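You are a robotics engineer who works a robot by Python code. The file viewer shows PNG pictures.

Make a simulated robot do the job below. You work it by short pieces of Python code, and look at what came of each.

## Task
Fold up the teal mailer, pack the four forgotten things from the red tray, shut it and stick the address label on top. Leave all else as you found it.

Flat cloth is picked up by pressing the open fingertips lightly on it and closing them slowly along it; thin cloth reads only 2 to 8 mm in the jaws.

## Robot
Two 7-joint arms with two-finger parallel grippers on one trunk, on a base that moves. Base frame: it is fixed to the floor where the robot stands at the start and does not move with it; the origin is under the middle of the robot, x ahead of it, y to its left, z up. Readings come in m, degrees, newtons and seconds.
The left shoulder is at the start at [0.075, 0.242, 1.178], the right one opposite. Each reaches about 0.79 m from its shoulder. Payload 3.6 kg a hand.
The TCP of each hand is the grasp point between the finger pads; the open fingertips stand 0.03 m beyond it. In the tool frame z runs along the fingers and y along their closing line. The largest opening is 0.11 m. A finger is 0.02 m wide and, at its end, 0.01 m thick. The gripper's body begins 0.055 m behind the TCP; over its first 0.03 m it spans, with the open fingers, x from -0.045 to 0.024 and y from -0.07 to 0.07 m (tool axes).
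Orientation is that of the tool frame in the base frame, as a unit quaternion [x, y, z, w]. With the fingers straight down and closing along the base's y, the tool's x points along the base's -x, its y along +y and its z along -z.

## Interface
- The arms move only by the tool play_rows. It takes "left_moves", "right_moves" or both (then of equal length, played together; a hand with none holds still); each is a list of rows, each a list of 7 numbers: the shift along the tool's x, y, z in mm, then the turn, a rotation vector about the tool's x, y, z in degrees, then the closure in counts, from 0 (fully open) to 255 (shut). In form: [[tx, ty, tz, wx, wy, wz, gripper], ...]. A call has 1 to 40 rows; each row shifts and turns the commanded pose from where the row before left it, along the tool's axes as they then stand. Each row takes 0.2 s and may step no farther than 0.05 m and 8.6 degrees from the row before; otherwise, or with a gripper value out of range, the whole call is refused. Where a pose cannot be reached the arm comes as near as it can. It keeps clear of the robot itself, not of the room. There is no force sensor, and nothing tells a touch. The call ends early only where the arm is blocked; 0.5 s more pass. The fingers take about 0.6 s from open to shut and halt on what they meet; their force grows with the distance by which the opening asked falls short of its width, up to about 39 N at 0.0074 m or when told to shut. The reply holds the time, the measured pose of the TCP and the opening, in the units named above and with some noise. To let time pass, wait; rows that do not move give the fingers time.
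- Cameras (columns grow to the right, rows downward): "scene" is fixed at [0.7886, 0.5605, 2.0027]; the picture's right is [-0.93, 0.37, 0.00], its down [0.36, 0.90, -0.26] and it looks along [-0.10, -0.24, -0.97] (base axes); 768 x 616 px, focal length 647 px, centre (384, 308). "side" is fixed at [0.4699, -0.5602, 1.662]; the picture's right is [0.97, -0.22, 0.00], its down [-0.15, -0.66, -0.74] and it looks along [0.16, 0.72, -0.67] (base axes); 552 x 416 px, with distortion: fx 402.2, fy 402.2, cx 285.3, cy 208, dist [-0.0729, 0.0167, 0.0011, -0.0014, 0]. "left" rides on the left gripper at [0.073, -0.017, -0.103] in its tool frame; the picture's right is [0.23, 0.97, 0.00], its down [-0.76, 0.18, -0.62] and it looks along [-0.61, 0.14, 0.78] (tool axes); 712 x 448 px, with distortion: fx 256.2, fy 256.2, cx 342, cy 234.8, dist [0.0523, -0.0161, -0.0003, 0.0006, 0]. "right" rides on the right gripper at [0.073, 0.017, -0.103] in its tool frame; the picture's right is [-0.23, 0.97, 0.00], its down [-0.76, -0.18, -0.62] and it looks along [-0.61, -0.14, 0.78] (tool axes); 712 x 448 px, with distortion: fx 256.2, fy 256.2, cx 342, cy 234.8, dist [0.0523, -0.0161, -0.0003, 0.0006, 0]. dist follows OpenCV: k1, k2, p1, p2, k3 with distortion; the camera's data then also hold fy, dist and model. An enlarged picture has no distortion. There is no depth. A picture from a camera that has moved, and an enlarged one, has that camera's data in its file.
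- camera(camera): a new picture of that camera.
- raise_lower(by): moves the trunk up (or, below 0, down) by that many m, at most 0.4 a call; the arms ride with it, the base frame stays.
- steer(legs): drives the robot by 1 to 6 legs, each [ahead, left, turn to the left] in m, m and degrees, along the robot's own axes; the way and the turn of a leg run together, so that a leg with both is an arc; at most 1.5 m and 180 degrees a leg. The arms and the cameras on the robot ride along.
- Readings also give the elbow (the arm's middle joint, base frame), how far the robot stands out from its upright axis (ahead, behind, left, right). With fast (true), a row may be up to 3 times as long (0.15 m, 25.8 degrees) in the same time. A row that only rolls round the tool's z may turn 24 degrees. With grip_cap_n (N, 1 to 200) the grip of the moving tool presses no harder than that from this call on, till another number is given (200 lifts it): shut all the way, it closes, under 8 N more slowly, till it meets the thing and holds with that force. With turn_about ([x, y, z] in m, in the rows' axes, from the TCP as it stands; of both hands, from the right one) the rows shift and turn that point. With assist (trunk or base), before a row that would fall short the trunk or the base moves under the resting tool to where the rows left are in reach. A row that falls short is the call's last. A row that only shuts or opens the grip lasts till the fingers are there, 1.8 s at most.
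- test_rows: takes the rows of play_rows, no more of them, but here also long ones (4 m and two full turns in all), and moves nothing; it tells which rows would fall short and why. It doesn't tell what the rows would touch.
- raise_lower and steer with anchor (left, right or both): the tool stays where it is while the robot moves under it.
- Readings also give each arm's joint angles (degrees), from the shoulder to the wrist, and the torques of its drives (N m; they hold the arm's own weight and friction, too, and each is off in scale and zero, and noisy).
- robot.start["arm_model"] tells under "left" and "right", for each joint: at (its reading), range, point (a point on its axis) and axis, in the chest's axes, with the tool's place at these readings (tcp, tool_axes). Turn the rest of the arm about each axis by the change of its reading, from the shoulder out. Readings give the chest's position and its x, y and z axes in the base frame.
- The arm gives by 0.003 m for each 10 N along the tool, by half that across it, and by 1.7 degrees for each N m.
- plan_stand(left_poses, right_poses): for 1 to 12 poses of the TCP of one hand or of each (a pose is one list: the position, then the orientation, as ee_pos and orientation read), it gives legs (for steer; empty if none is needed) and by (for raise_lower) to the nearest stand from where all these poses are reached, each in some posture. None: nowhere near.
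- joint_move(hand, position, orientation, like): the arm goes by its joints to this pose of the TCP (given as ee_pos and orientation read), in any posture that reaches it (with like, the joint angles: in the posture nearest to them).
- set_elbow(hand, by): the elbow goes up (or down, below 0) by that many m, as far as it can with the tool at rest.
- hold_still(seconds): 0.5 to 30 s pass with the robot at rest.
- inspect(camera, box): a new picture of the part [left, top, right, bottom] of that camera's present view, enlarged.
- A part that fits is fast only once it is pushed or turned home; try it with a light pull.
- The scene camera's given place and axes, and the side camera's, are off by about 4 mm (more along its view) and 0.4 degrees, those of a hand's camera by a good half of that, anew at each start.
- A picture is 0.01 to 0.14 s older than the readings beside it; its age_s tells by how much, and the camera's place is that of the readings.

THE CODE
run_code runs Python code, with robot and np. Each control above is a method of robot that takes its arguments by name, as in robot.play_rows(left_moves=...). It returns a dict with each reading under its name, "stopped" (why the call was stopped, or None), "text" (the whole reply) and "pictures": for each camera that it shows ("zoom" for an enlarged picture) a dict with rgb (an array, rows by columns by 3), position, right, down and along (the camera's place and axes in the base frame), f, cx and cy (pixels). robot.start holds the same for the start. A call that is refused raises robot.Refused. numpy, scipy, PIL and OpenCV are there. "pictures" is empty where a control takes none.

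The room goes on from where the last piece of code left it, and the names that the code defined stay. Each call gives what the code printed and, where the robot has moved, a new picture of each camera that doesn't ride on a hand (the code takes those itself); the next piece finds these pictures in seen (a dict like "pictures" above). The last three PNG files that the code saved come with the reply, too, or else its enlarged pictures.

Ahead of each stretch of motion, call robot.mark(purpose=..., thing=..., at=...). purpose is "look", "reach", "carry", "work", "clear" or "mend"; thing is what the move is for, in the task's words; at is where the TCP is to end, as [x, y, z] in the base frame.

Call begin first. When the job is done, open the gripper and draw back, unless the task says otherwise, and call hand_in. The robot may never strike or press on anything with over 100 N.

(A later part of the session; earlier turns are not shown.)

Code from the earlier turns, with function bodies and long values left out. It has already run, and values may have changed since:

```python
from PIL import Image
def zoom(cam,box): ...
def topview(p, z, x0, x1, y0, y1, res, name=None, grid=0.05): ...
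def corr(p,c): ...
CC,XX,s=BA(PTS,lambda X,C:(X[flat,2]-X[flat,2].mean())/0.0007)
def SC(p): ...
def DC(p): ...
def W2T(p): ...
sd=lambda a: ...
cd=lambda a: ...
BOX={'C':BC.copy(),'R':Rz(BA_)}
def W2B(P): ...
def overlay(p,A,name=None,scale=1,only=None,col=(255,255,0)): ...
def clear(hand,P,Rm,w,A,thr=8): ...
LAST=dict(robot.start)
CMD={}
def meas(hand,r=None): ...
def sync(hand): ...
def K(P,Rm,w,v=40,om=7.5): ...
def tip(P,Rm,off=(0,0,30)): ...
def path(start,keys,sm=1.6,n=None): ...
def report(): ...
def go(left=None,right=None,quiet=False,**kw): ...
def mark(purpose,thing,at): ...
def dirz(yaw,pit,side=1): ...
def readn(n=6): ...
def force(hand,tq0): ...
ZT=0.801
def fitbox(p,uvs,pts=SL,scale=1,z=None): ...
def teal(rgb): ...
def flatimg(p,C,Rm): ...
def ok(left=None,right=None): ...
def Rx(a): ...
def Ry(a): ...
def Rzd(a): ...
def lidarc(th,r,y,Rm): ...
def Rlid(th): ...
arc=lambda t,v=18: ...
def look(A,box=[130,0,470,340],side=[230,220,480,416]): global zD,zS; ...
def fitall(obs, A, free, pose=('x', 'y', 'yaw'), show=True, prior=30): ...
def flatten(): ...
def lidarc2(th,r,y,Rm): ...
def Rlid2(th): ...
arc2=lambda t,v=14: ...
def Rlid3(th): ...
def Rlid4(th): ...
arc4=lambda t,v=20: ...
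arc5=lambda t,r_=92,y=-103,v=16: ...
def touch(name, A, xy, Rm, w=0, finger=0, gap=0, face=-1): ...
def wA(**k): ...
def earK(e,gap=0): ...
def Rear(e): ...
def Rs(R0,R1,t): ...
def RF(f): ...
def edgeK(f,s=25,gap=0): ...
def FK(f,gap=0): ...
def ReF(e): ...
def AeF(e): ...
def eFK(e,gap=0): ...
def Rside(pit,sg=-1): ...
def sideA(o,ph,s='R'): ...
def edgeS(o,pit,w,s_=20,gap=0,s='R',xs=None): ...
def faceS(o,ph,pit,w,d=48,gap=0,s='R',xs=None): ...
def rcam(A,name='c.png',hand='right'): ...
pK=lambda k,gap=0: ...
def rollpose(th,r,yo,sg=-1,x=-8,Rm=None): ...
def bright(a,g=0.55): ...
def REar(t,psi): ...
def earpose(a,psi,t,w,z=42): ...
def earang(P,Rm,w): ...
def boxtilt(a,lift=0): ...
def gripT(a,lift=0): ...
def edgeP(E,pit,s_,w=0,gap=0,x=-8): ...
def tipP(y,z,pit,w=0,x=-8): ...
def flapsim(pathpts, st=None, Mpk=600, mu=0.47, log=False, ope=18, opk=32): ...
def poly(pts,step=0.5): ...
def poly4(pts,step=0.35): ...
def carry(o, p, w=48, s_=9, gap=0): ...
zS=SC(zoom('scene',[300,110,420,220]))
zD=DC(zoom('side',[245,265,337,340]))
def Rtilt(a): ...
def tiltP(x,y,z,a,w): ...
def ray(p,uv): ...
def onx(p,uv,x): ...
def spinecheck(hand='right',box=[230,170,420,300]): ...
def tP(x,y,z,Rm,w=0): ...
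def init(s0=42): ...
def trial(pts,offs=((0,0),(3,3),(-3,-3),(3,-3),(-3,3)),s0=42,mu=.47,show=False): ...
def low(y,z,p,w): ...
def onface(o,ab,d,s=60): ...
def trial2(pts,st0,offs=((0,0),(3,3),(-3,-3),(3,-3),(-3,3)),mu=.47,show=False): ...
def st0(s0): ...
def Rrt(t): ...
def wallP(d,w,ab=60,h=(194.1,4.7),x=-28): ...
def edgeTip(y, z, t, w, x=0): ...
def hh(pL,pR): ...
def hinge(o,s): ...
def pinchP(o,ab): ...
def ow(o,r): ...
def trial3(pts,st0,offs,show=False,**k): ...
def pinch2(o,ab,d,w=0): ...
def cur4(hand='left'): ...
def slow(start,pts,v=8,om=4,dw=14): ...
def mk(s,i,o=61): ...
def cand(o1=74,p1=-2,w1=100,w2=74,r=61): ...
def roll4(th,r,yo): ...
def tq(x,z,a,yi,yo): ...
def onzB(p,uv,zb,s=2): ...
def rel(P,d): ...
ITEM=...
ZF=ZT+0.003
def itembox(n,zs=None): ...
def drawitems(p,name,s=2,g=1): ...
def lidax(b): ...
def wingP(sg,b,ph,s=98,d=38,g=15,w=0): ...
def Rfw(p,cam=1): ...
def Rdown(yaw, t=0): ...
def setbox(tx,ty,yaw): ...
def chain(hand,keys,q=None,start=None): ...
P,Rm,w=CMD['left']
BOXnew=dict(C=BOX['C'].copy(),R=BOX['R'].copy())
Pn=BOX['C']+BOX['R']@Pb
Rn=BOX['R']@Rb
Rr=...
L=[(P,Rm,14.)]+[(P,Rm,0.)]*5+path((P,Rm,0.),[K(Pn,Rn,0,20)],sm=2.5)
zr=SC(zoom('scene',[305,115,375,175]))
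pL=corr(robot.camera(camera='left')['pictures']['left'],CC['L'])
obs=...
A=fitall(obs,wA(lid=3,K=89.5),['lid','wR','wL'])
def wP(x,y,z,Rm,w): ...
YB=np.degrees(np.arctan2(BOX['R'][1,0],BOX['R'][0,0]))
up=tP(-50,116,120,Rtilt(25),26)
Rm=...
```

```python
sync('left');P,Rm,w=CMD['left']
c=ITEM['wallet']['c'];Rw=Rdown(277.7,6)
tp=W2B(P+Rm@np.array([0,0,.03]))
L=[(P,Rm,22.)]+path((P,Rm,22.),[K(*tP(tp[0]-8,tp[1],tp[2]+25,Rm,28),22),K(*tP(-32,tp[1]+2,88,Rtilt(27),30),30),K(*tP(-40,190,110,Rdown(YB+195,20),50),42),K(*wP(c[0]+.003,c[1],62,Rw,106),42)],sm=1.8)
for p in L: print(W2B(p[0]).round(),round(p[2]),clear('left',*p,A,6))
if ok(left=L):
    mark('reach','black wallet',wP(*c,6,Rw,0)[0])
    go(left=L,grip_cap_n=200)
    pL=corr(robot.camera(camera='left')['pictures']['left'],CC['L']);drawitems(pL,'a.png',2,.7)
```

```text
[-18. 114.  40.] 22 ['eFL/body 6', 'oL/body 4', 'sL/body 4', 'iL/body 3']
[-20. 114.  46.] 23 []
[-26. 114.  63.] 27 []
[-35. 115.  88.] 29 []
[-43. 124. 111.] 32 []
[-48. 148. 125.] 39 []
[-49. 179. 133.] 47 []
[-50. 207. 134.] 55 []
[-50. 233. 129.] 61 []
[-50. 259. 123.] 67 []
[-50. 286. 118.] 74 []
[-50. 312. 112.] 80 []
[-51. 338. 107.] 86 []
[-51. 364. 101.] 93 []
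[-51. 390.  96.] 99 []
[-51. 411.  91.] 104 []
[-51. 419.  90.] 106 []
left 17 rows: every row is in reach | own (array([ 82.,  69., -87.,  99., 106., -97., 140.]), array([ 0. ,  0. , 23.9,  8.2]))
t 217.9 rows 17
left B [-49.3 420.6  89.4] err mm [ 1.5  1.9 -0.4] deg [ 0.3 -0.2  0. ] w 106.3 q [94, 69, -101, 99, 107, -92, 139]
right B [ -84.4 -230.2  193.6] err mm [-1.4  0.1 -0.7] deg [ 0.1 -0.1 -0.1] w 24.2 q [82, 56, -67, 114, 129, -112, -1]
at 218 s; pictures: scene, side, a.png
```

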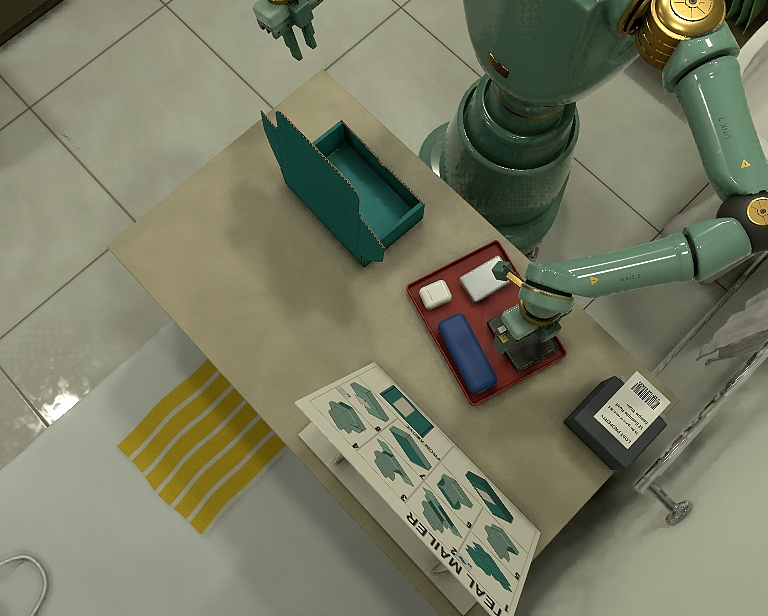

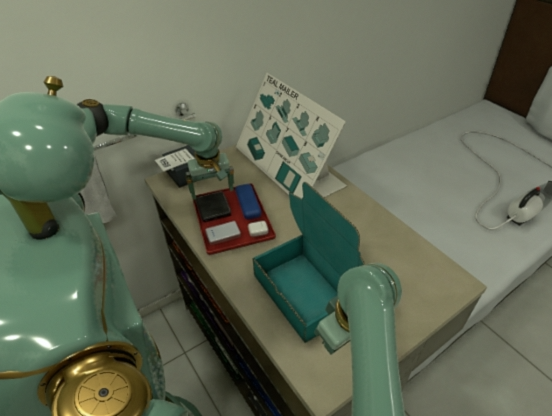

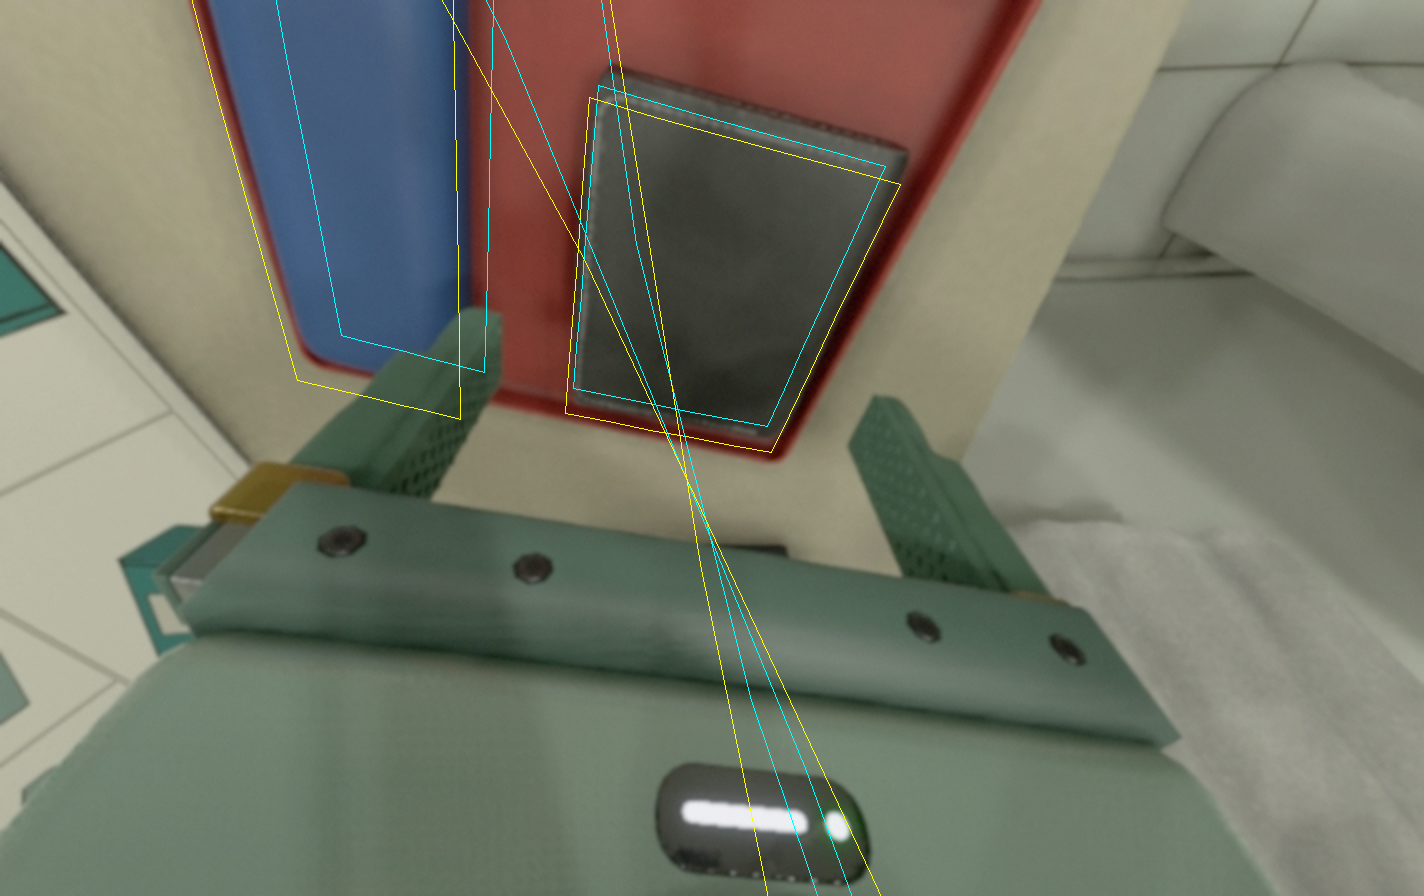

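```python
print([k for k in LAST if 'elbow' in k],W2T(np.array(LAST['left_elbow'])))
zd=DC(zoom('side',[185,175,285,260]));drawitems(zd,'b.png',2,.6)
zw=corr(zoom('left',[250,10,490,250]),CC['L']);Image.fromarray(bright(zw['rgb'],.5)).resize((zw['rgb'].shape[1]*2,zw['rgb'].shape[0]*2),Image.LANCZOS).save('a.png')
topview(pL,ZF+0.017,0.38,0.62,0.30,0.52,0.00025,'c.png',grid=0.02)
```

```text
['left_elbow', 'right_elbow'] [-0.1184  0.8028  1.1621]
at 218 s; pictures: b.png, a.png, c.png
```

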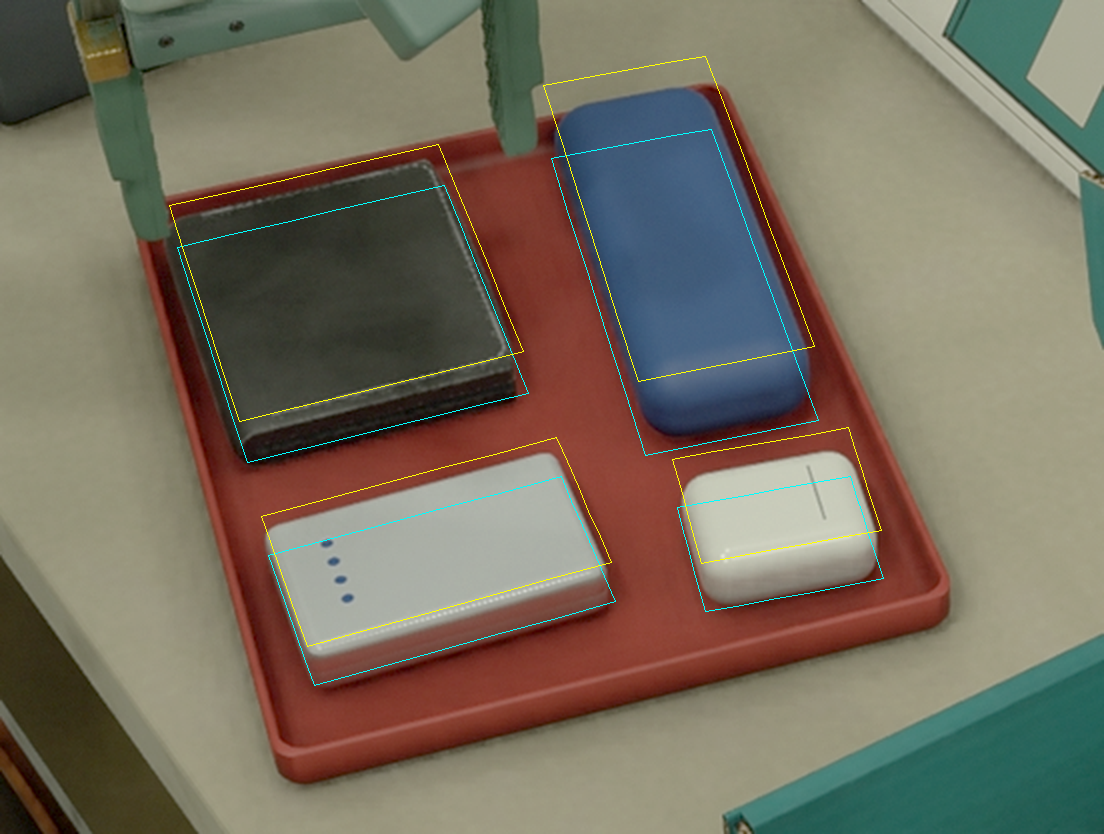

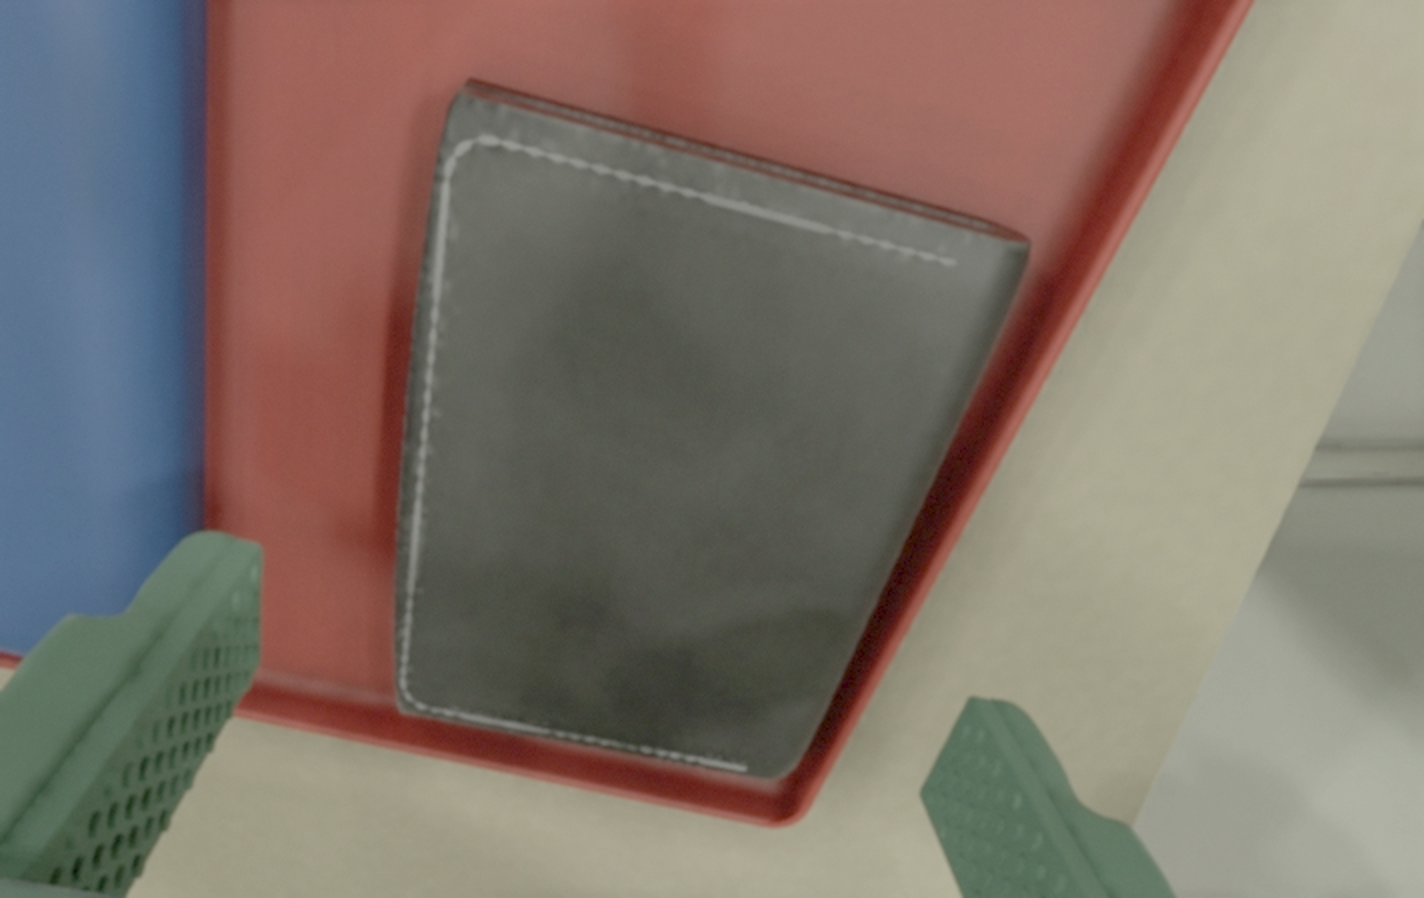

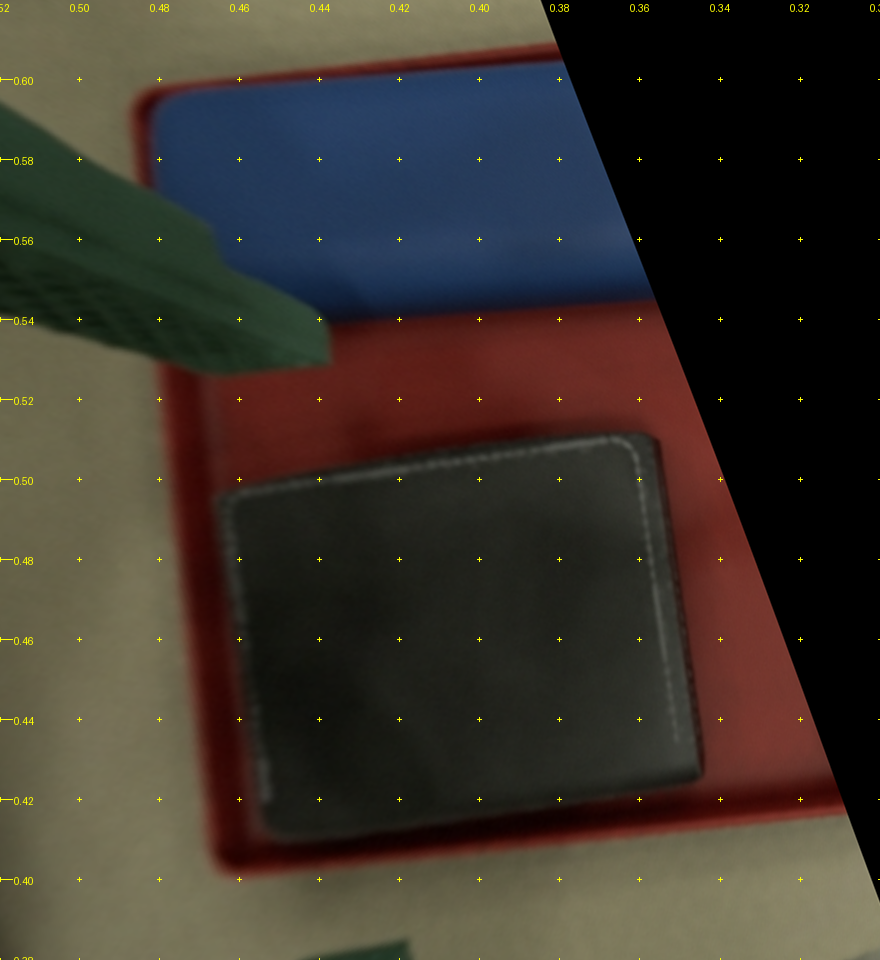

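```python
sync('left')
eu=np.array([cd(8),sd(8)]);e0=np.array([0.4163,0.4000]);Rw=Rdown(278,6)
def uP(u,z,w): return wP(*(e0+eu*u/1000),z,Rw,w)
L=path(CMD['left'],[K(*uP(48,28,106),22),K(*uP(48,16.2,106),8),K(*uP(61.5,15.8,100),5)],sm=1.0)
L+=[L[-1]]+path(L[-1],[K(*uP(57,14,100),4),K(*uP(56.5,6,100),5)],sm=1.0)
for p in L: print(((p[0]+p[1][:,2]*.03)[:2]-e0)@eu*1000//.1/10,round((p[0][2]+p[1][2,2]*.03-ZT)*1000,1),round(p[2]))
if ok(left=L):
    mark('reach','black wallet',L[-1][0])
    go(left=L)
    pL=corr(robot.camera(camera='left')['pictures']['left'],CC['L']);Image.fromarray(bright(pL['rgb'],.6)).resize((1424,896),Image.LANCZOS).save('a.png')
    zd=DC(zoom('side',[185,175,285,260]));drawitems(zd,'b.png',2,.6)
```

```text
49.4 51.6 106
48.2 32.1 106
47.9 21.4 106
49.6 16.4 105
54.3 16.0 103
59.1 15.9 101
61.5 15.8 100
61.5 15.8 100
59.7 15.1 100
57.1 12.8 100
56.6 8.3 100
56.5 6.0 100
left 12 rows: every row is in reach | own (array([ 76.,  65., -87.,  94.,  99., -90., 138.]), array([ 0. ,  0. , 32.9,  3.7]))
t 220.7 rows 12
left B [-45.1 410.3  33.2] err mm [-0.5 -1.2 -0.6] deg [-0.2  0.2  0. ] w 100.4 q [88, 64, -103, 94, 101, -82, 137]
right B [ -84.3 -230.3  193.6] err mm [-1.3 -0.  -0.7] deg [ 0.1 -0.1 -0.1] w 24.2 q [82, 56, -67, 114, 128, -112, -2]
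at 221 s; pictures: scene, side, a.png, b.png
```

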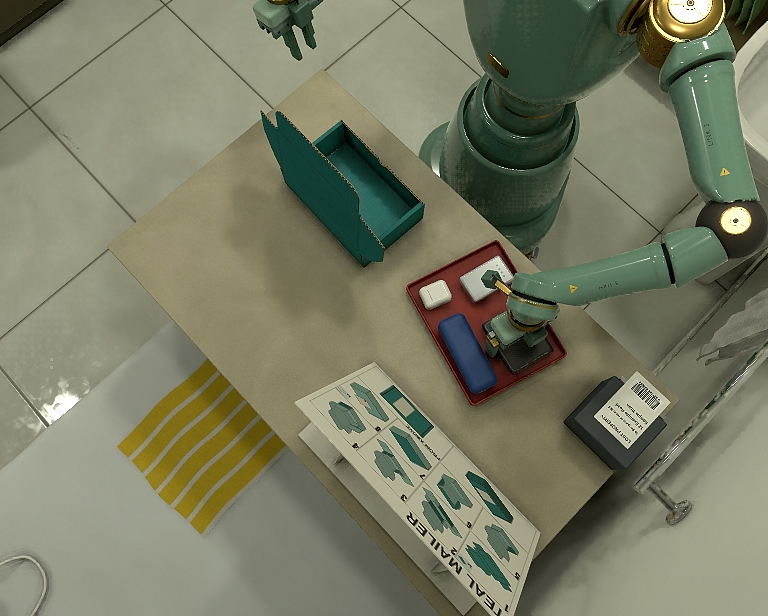

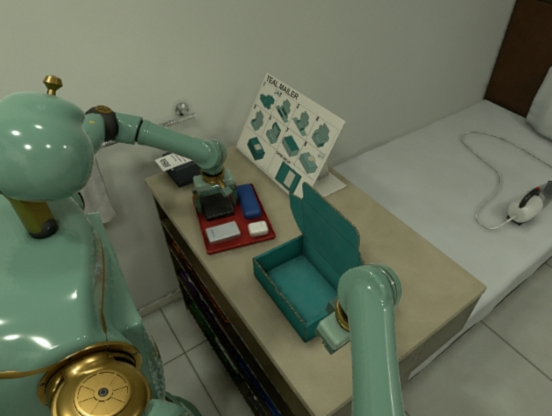

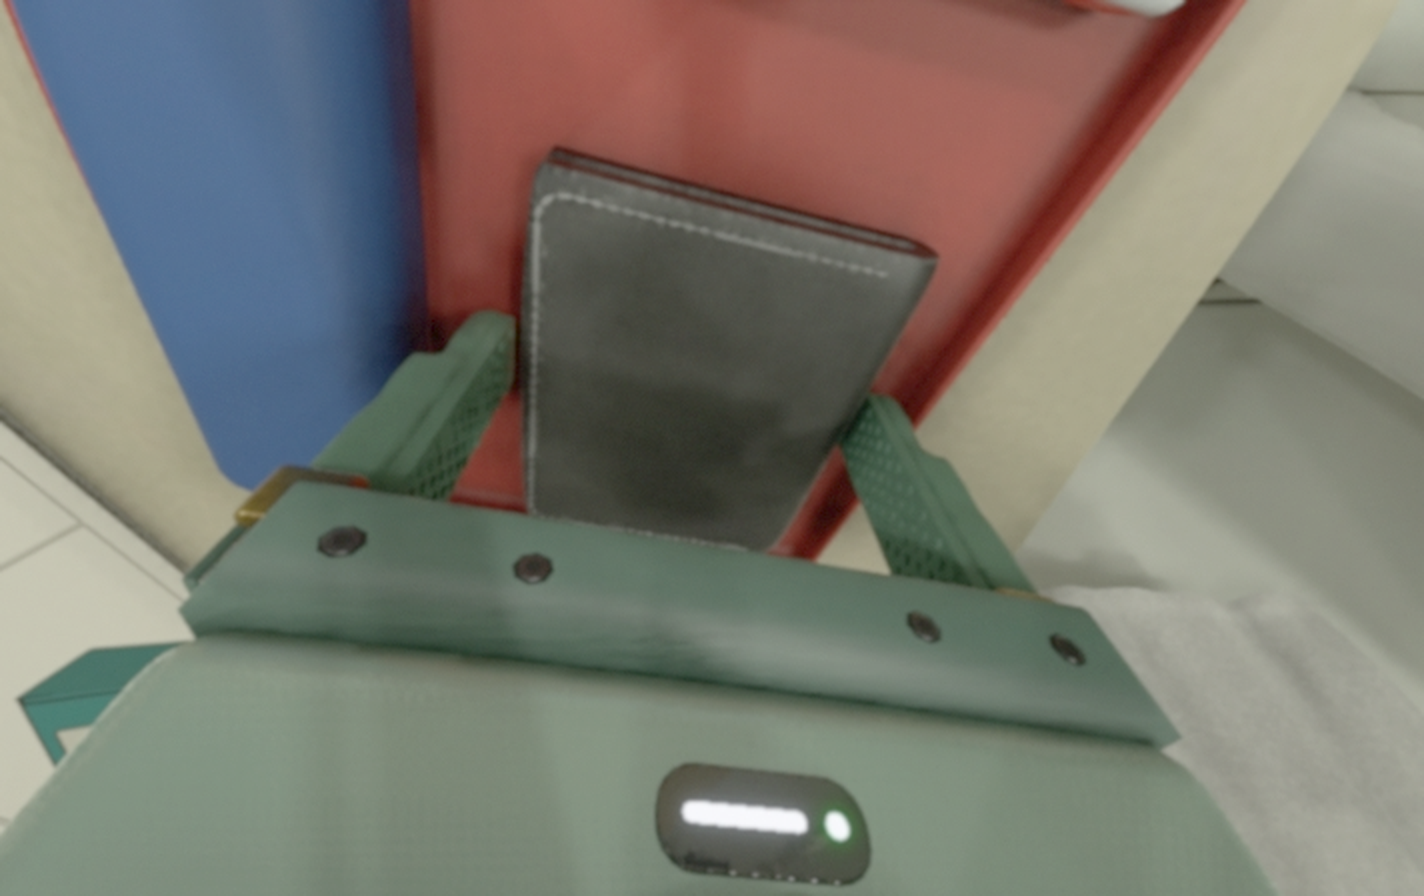

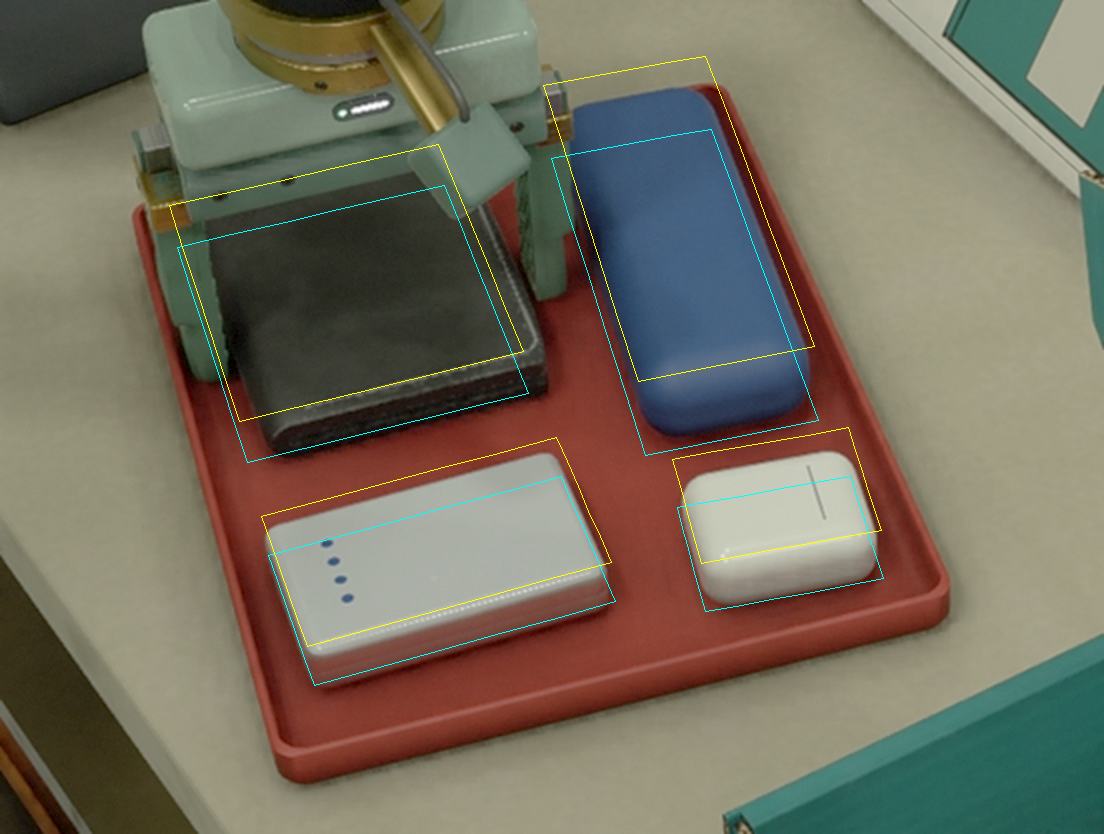

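```python
P,Rm,w=CMD['left']
go(left=[(P,Rm,0.)]*2,grip_cap_n=22)
P,Rm,w=CMD['left'];Rp=Rdown(YB+180,6)
L=path(CMD['left'],[K(P+[0,0,.035],Rm,0,20),K(*tP(-40,330,92,Rdown(262,6),0),38),K(*tP(-28,110,108,Rdown(YB+192,6),0),42),K(*tP(-12,-20,104,Rp,0),38),K(*tP(-5,-35,84,Rp,0),20)],sm=2)
for p in L: print(W2B(p[0]).round(),clear('left',p[0],p[1],90,A,12),hh((p[0],p[1],90),CMD['right']))
if LAST['left_gripper_width']>0.08 and ok(left=L):
    mark('carry','black wallet',tP(0,-36,3.5,Rp,0)[0])
    go(left=L)
    pL=rcam(A,'c.png','left');look(A,box=[230,60,500,320],side=[200,170,420,370])
```

```text
t 221.9 rows 2
left B [-45.1 410.7  33.7] err mm [-0.5 -0.8 -0.1] deg [-0.3  0.2  0. ] w 88.2 q [88, 64, -103, 94, 102, -83, 137]
right B [ -84.5 -230.3  193.7] err mm [-1.5 -0.  -0.6] deg [ 0.1 -0.1 -0.1] w 24.2 q [82, 56, -67, 114, 128, -112, -2]
[-45. 411.  39.] ['table 10'] 507
[-45. 411.  53.] [] 503
[-44. 399.  73.] [] 487
[-43. 373.  93.] [] 458
[-42. 341. 111.] [] 424
[-41. 309. 122.] [] 394
[-39. 277. 126.] [] 366
[-38. 245. 128.] [] 340
[-36. 212. 130.] [] 317
[-34. 180. 133.] [] 295
[-33. 148. 135.] [] 274
[-31. 115. 137.] [] 244
[-27.  80. 137.] [] 211
[-23.  43. 136.] [] 176
[-18.   6. 134.] [] 143
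[-13. -20. 127.] [] 121
[-10. -32. 118.] [] 113
[ -8. -35. 114.] [] 112
left 18 rows: every row is in reach | own (array([  90.,    4.,  -90.,   75.,  107., -102.,  105.]), array([ 0. ,  0. , 26.7,  6.4]))
t 226.0 rows 18
left B [ -8.4 -33.6 116.3] err mm [-0.3  1.4  2.5] deg [0.1 0.  0.2] w 88.3 q [93, 4, -95, 76, 110, -98, 104]
right B [ -84.2 -230.3  193.6] err mm [-1.2 -0.  -0.7] deg [ 0.1 -0.1 -0.1] w 24.2 q [82, 56, -67, 114, 129, -112, -1]
at 226 s; pictures: scene, side, c.png, a.png, b.png
```

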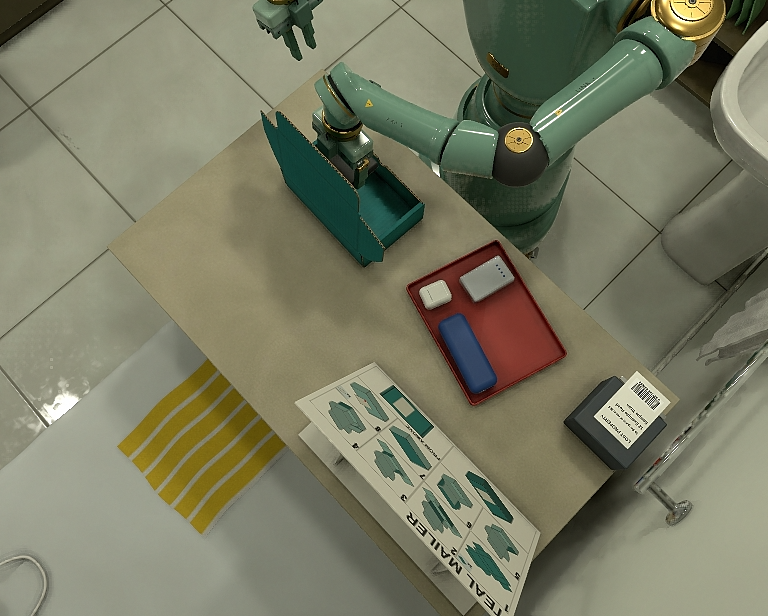

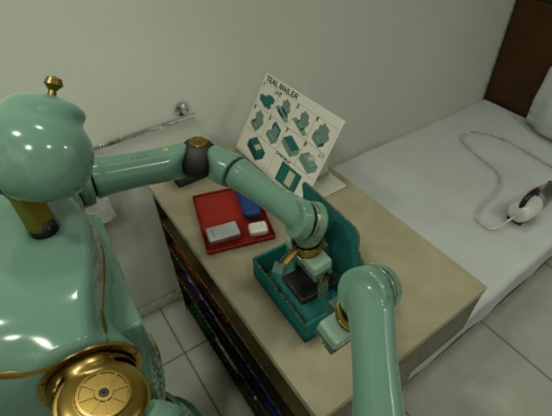

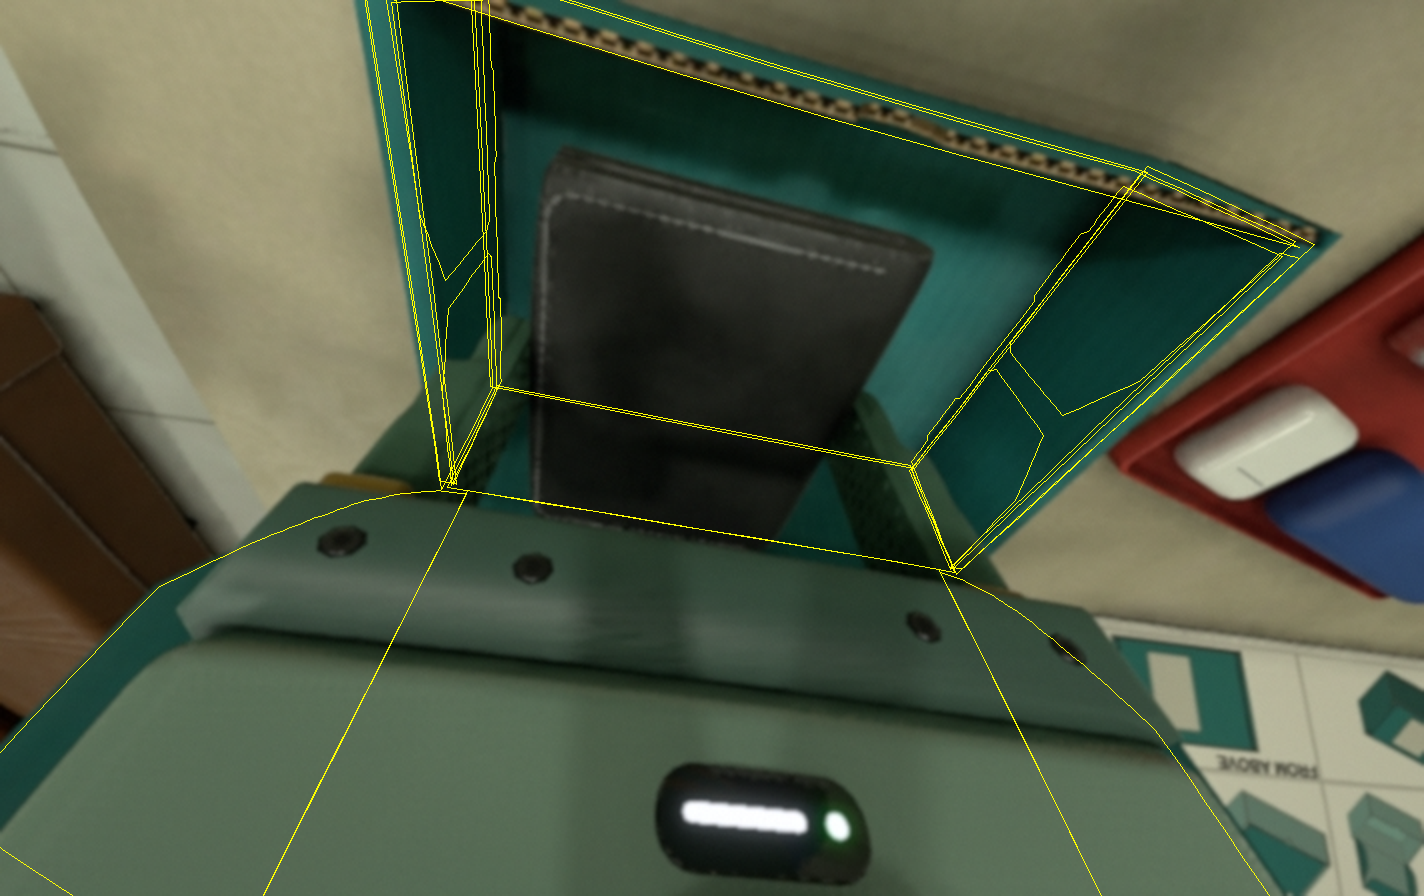

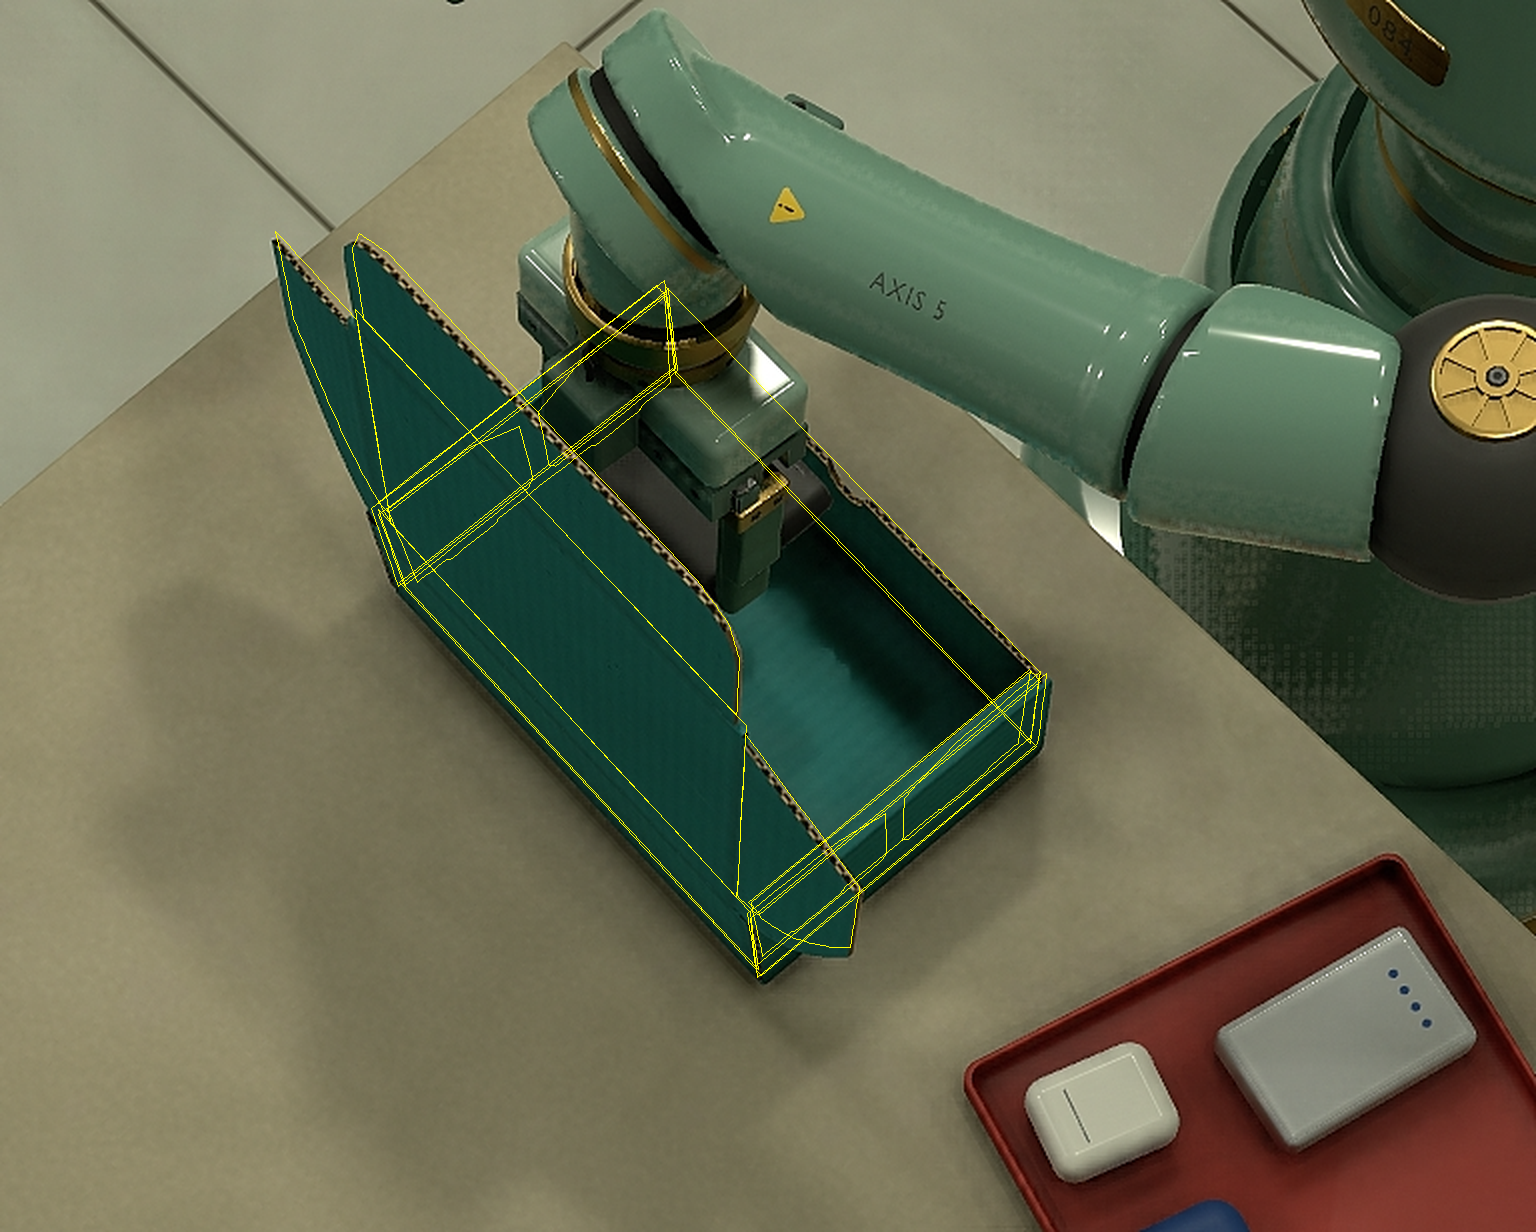

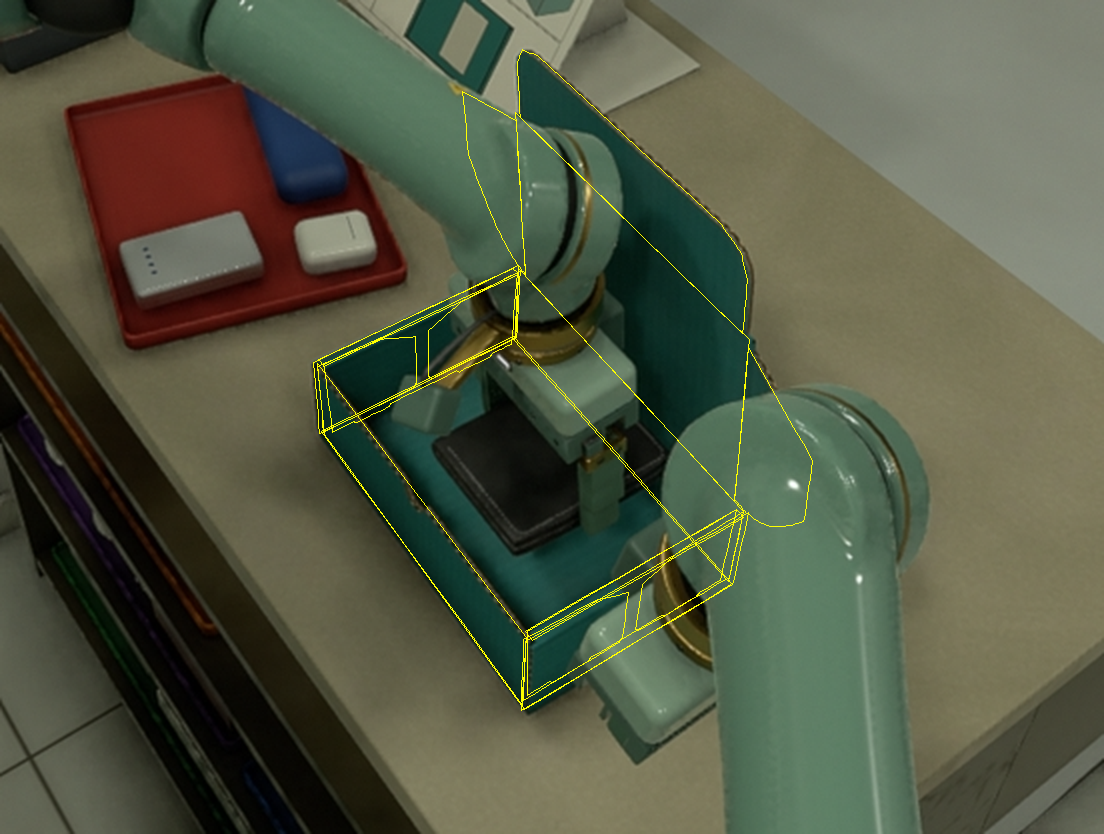

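```python
sync('left')
L=path(CMD['left'],[K(*tP(0,-37,25,Rp,0),24),K(*tP(1,-37,2.8,Rp,0),9)],sm=1.4)
if ok(left=L):
    go(left=L)
    P,Rm,w=CMD['left']
    print('tip',W2B(meas('left')[0]+Rm[:,2]*.03))
    cb=ITEM['bank']['c'];cb=(cb[0],cb[1]-0.003);Rk=Rdown(188.8,6)
    L=[(P,Rm,96.)]*3+path((P,Rm,96.),[K(*tP(0,-36,30,Rp,96),18),K(*tP(-10,-30,92,Rp,92),32),K(*tP(-25,30,106,Rp,84),40),K(*tP(-40,170,100,Rdown(192,6),76),44),K(*wP(*cb,55,Rk,72),40)],sm=1.8)
    for p in L[3:]: print(W2B(p[0]).round(),clear('left',*p,A,8))
    if ok(left=L):
        mark('clear','black wallet',L[6][0])
        go(left=L[:7],grip_cap_n=200,quiet=True)
        pW=rcam(A,'c.png','left')
        mark('reach','power bank',wP(*cb,6,Rk,0)[0])
        go(left=L[7:])
        pL=corr(robot.camera(camera='left')['pictures']['left'],CC['L']);topview(pL,ZF+0.016,0.38,0.64,0.20,0.40,0.00025,'a.png',grid=0.02)
```

```text
left 7 rows: every row is in reach | own (array([ 79.,   1., -89.,  66.,  95., -96.,  98.]), array([ 0. ,  0. , 23.8,  3.5]))
t 227.7 rows 7
left B [ -0.7 -40.   33.3] err mm [ 1.4 -3.   0.7] deg [ 0.1  0.2 -0.4] w 88.3 q [84, 0, -97, 65, 100, -90, 96]
right B [ -84.7 -230.5  193.8] err mm [-1.7 -0.2 -0.5] deg [ 0.1 -0.1 -0.1] w 24.2 q [82, 56, -67, 114, 129, -112, -1]
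tip [  2.4485 -39.9721   3.4643]
[ -2. -37.  38.] ['base/f+ 7']
[ -3. -36.  52.] []
[ -6. -34.  77.] []
[-11. -29. 105.] []
[-18.  -9. 125.] []
[-26.  26. 133.] []
[-32.  67. 134.] []
[-37. 109. 132.] []
[-42. 151. 130.] []
[-50. 190. 122.] []
[-61. 225. 110.] []
[-72. 260.  97.] []
[-81. 287.  87.] []
[-84. 298.  83.] []
left 17 rows: every row is in reach | own (array([ 77.,  65., -83., 117., 100., -93.,  71.]), array([ 0. ,  0. , 23.7,  7.9]))
t 232.9 rows 10
left B [-82.7 296.   80.2] err mm [ 1.3 -1.9 -2.6] deg [-0.2 -0.  -0.2] w 72.0 q [84, 65, -92, 116, 99, -89, 70]
right B [ -84.4 -230.2  193.7] err mm [-1.4  0.1 -0.6] deg [ 0.1 -0.1 -0.1] w 24.2 q [82, 56, -67, 114, 129, -112, -1]
at 233 s; pictures: scene, side, c.png, a.png
```

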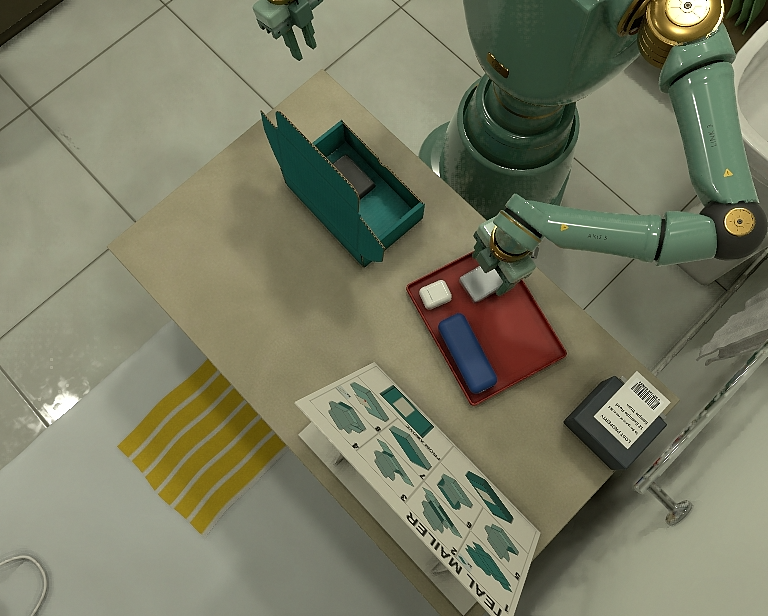

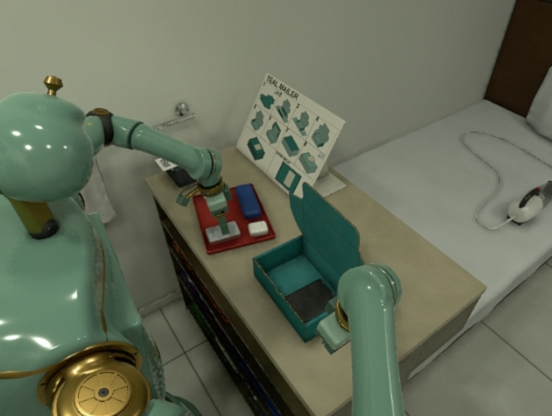

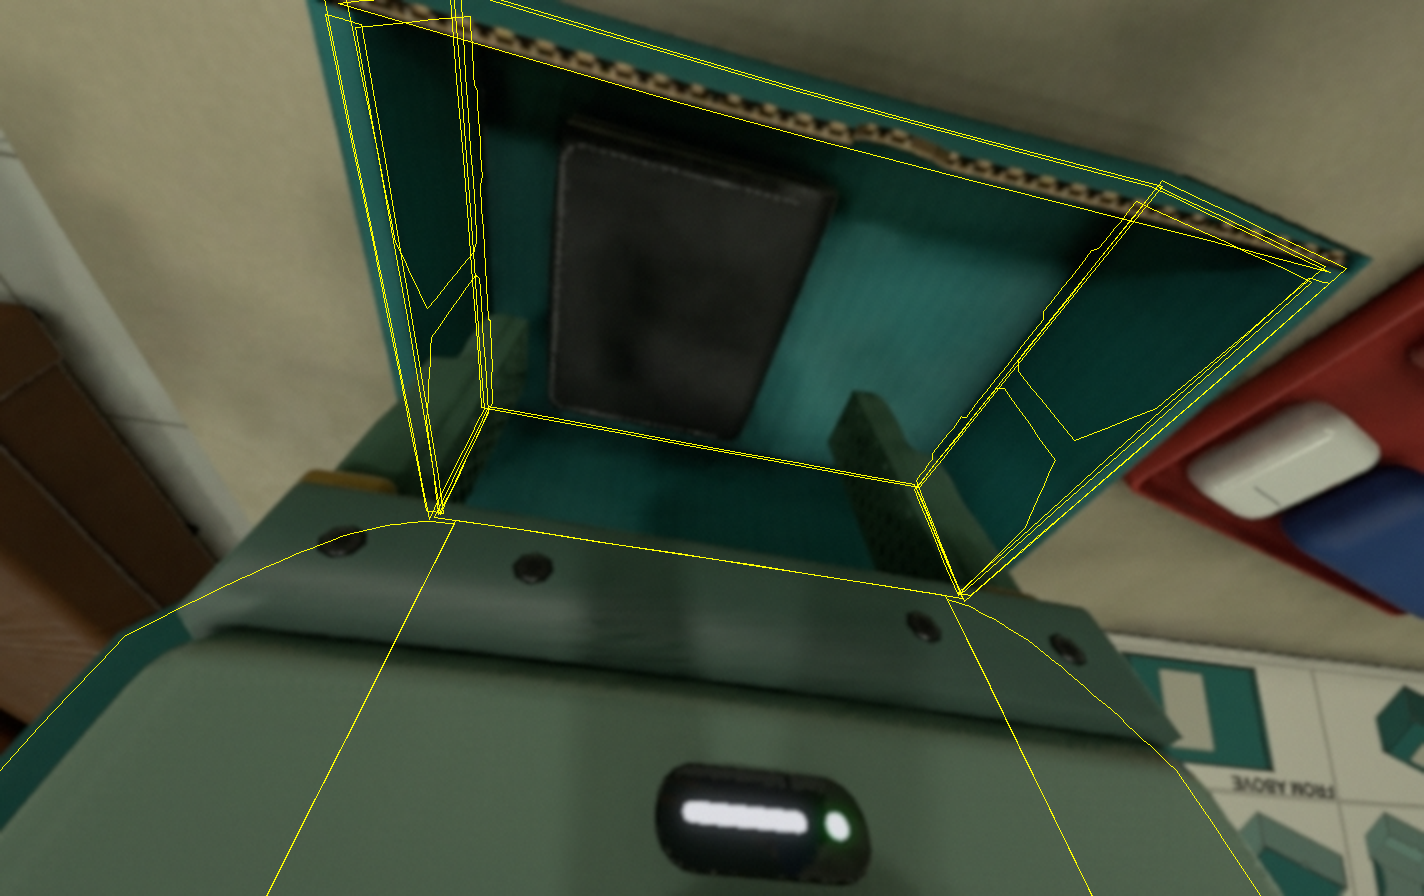

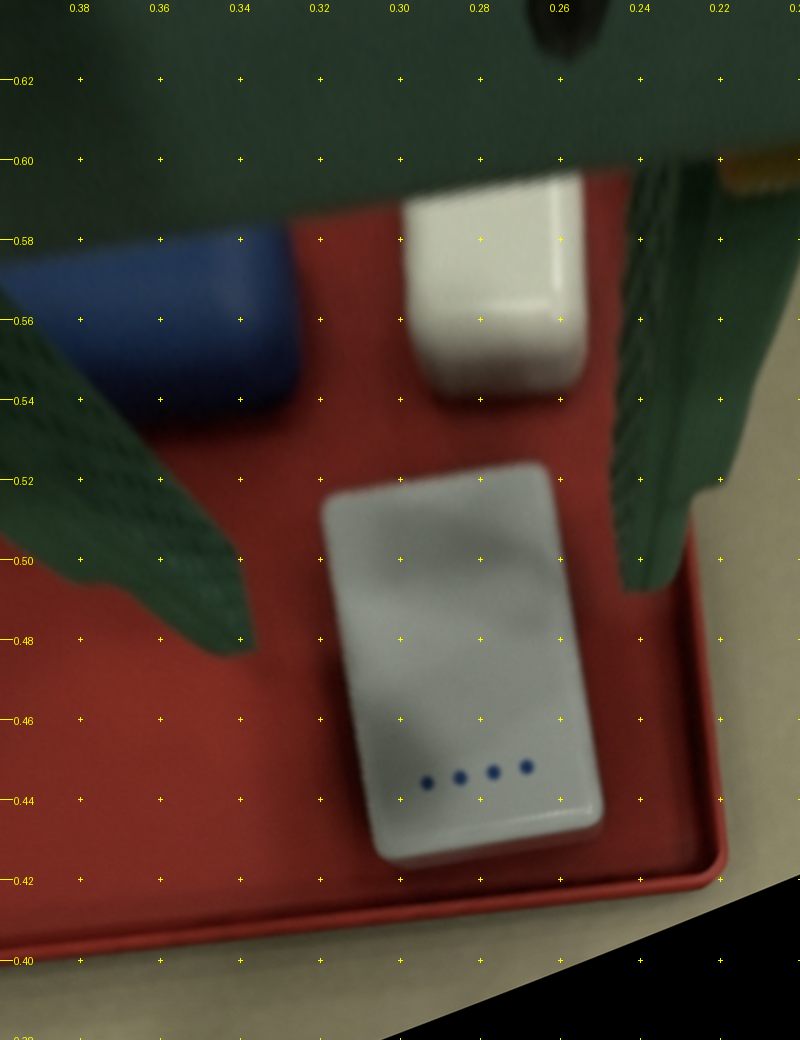

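```python
sync('left');cb=(0.4745,0.2845)
L=path(CMD['left'],[K(*wP(*cb,22,Rk,72),18),K(*wP(*cb,6,Rk,72),9)],sm=1.3)
if ok(left=L):
    go(left=L,quiet=True);P,Rm,w=CMD['left']
    go(left=[(P,Rm,0.)]*2,grip_cap_n=25)
    zg=(meas('left')[0][2]+Rm[2,2]*.03-ZF)*1000;print('tip over tray floor',zg)
    P,Rm,w=CMD['left']
    L=path(CMD['left'],[K(P+[0,0,.04],Rm,0,22),K(*tP(-55,230,98,Rdown(192,6),0),36),K(*tP(-20,110,106,Rp,0),38),K(*tP(-8,58,92,Rp,0),25),K(*tP(-4,56,70,Rp,0),18)],sm=1.8)
    for p in L: print(W2B(p[0]).round(),clear('left',p[0],p[1],58,A,8))
    if 0.05<LAST['left_gripper_width']<0.065 and ok(left=L):
        mark('carry','power bank',tP(-2,56,3.5,Rp,0)[0])
        go(left=L)
        pL=rcam(A,'c.png','left')
```

```text
left 5 rows: every row is in reach | own (array([ 73.,  63., -87., 113.,  91., -85.,  68.]), array([ 0.,  0., 28.,  3.]))
t 235.4 rows 2
left B [-87.9 299.5  33.5] err mm [-1.3  1.2 -0.3] deg [-0.2  0.1 -0.2] w 57.8 q [78, 63, -93, 113, 92, -82, 67]
right B [ -84.5 -230.3  193.7] err mm [-1.5 -0.  -0.6] deg [ 0.1 -0.1 -0.1] w 24.2 q [82, 56, -67, 114, 129, -112, -1]
tip over tray floor 2.664343138951808
[-87. 298.  40.] []
[-86. 298.  58.] []
[-82. 288.  79.] []
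[-72. 265. 101.] []
[-61. 237. 119.] []
[-51. 204. 129.] []
[-40. 169. 132.] []
[-30. 133. 134.] []
[-22. 102. 133.] []
[-16.  78. 127.] []
[-11.  62. 117.] []
[ -8.  56. 105.] []
[ -7.  56. 100.] []
left 13 rows: every row is in reach | own (array([  88.,   19.,  -90.,   88.,  105., -101.,  102.]), array([ 0. ,  0. , 27.7,  6.8]))
t 238.4 rows 13
left B [ -5.8  56.1 101.6] err mm [1.4 0.1 1.8] deg [-0.2  0.1 -0.2] w 57.8 q [91, 20, -94, 88, 106, -97, 101]
right B [ -84.2 -230.3  193.6] err mm [-1.2 -0.  -0.7] deg [ 0.1 -0.1 -0.1] w 24.2 q [82, 56, -67, 114, 129, -112, -1]
at 238 s; pictures: scene, side, c.png
```

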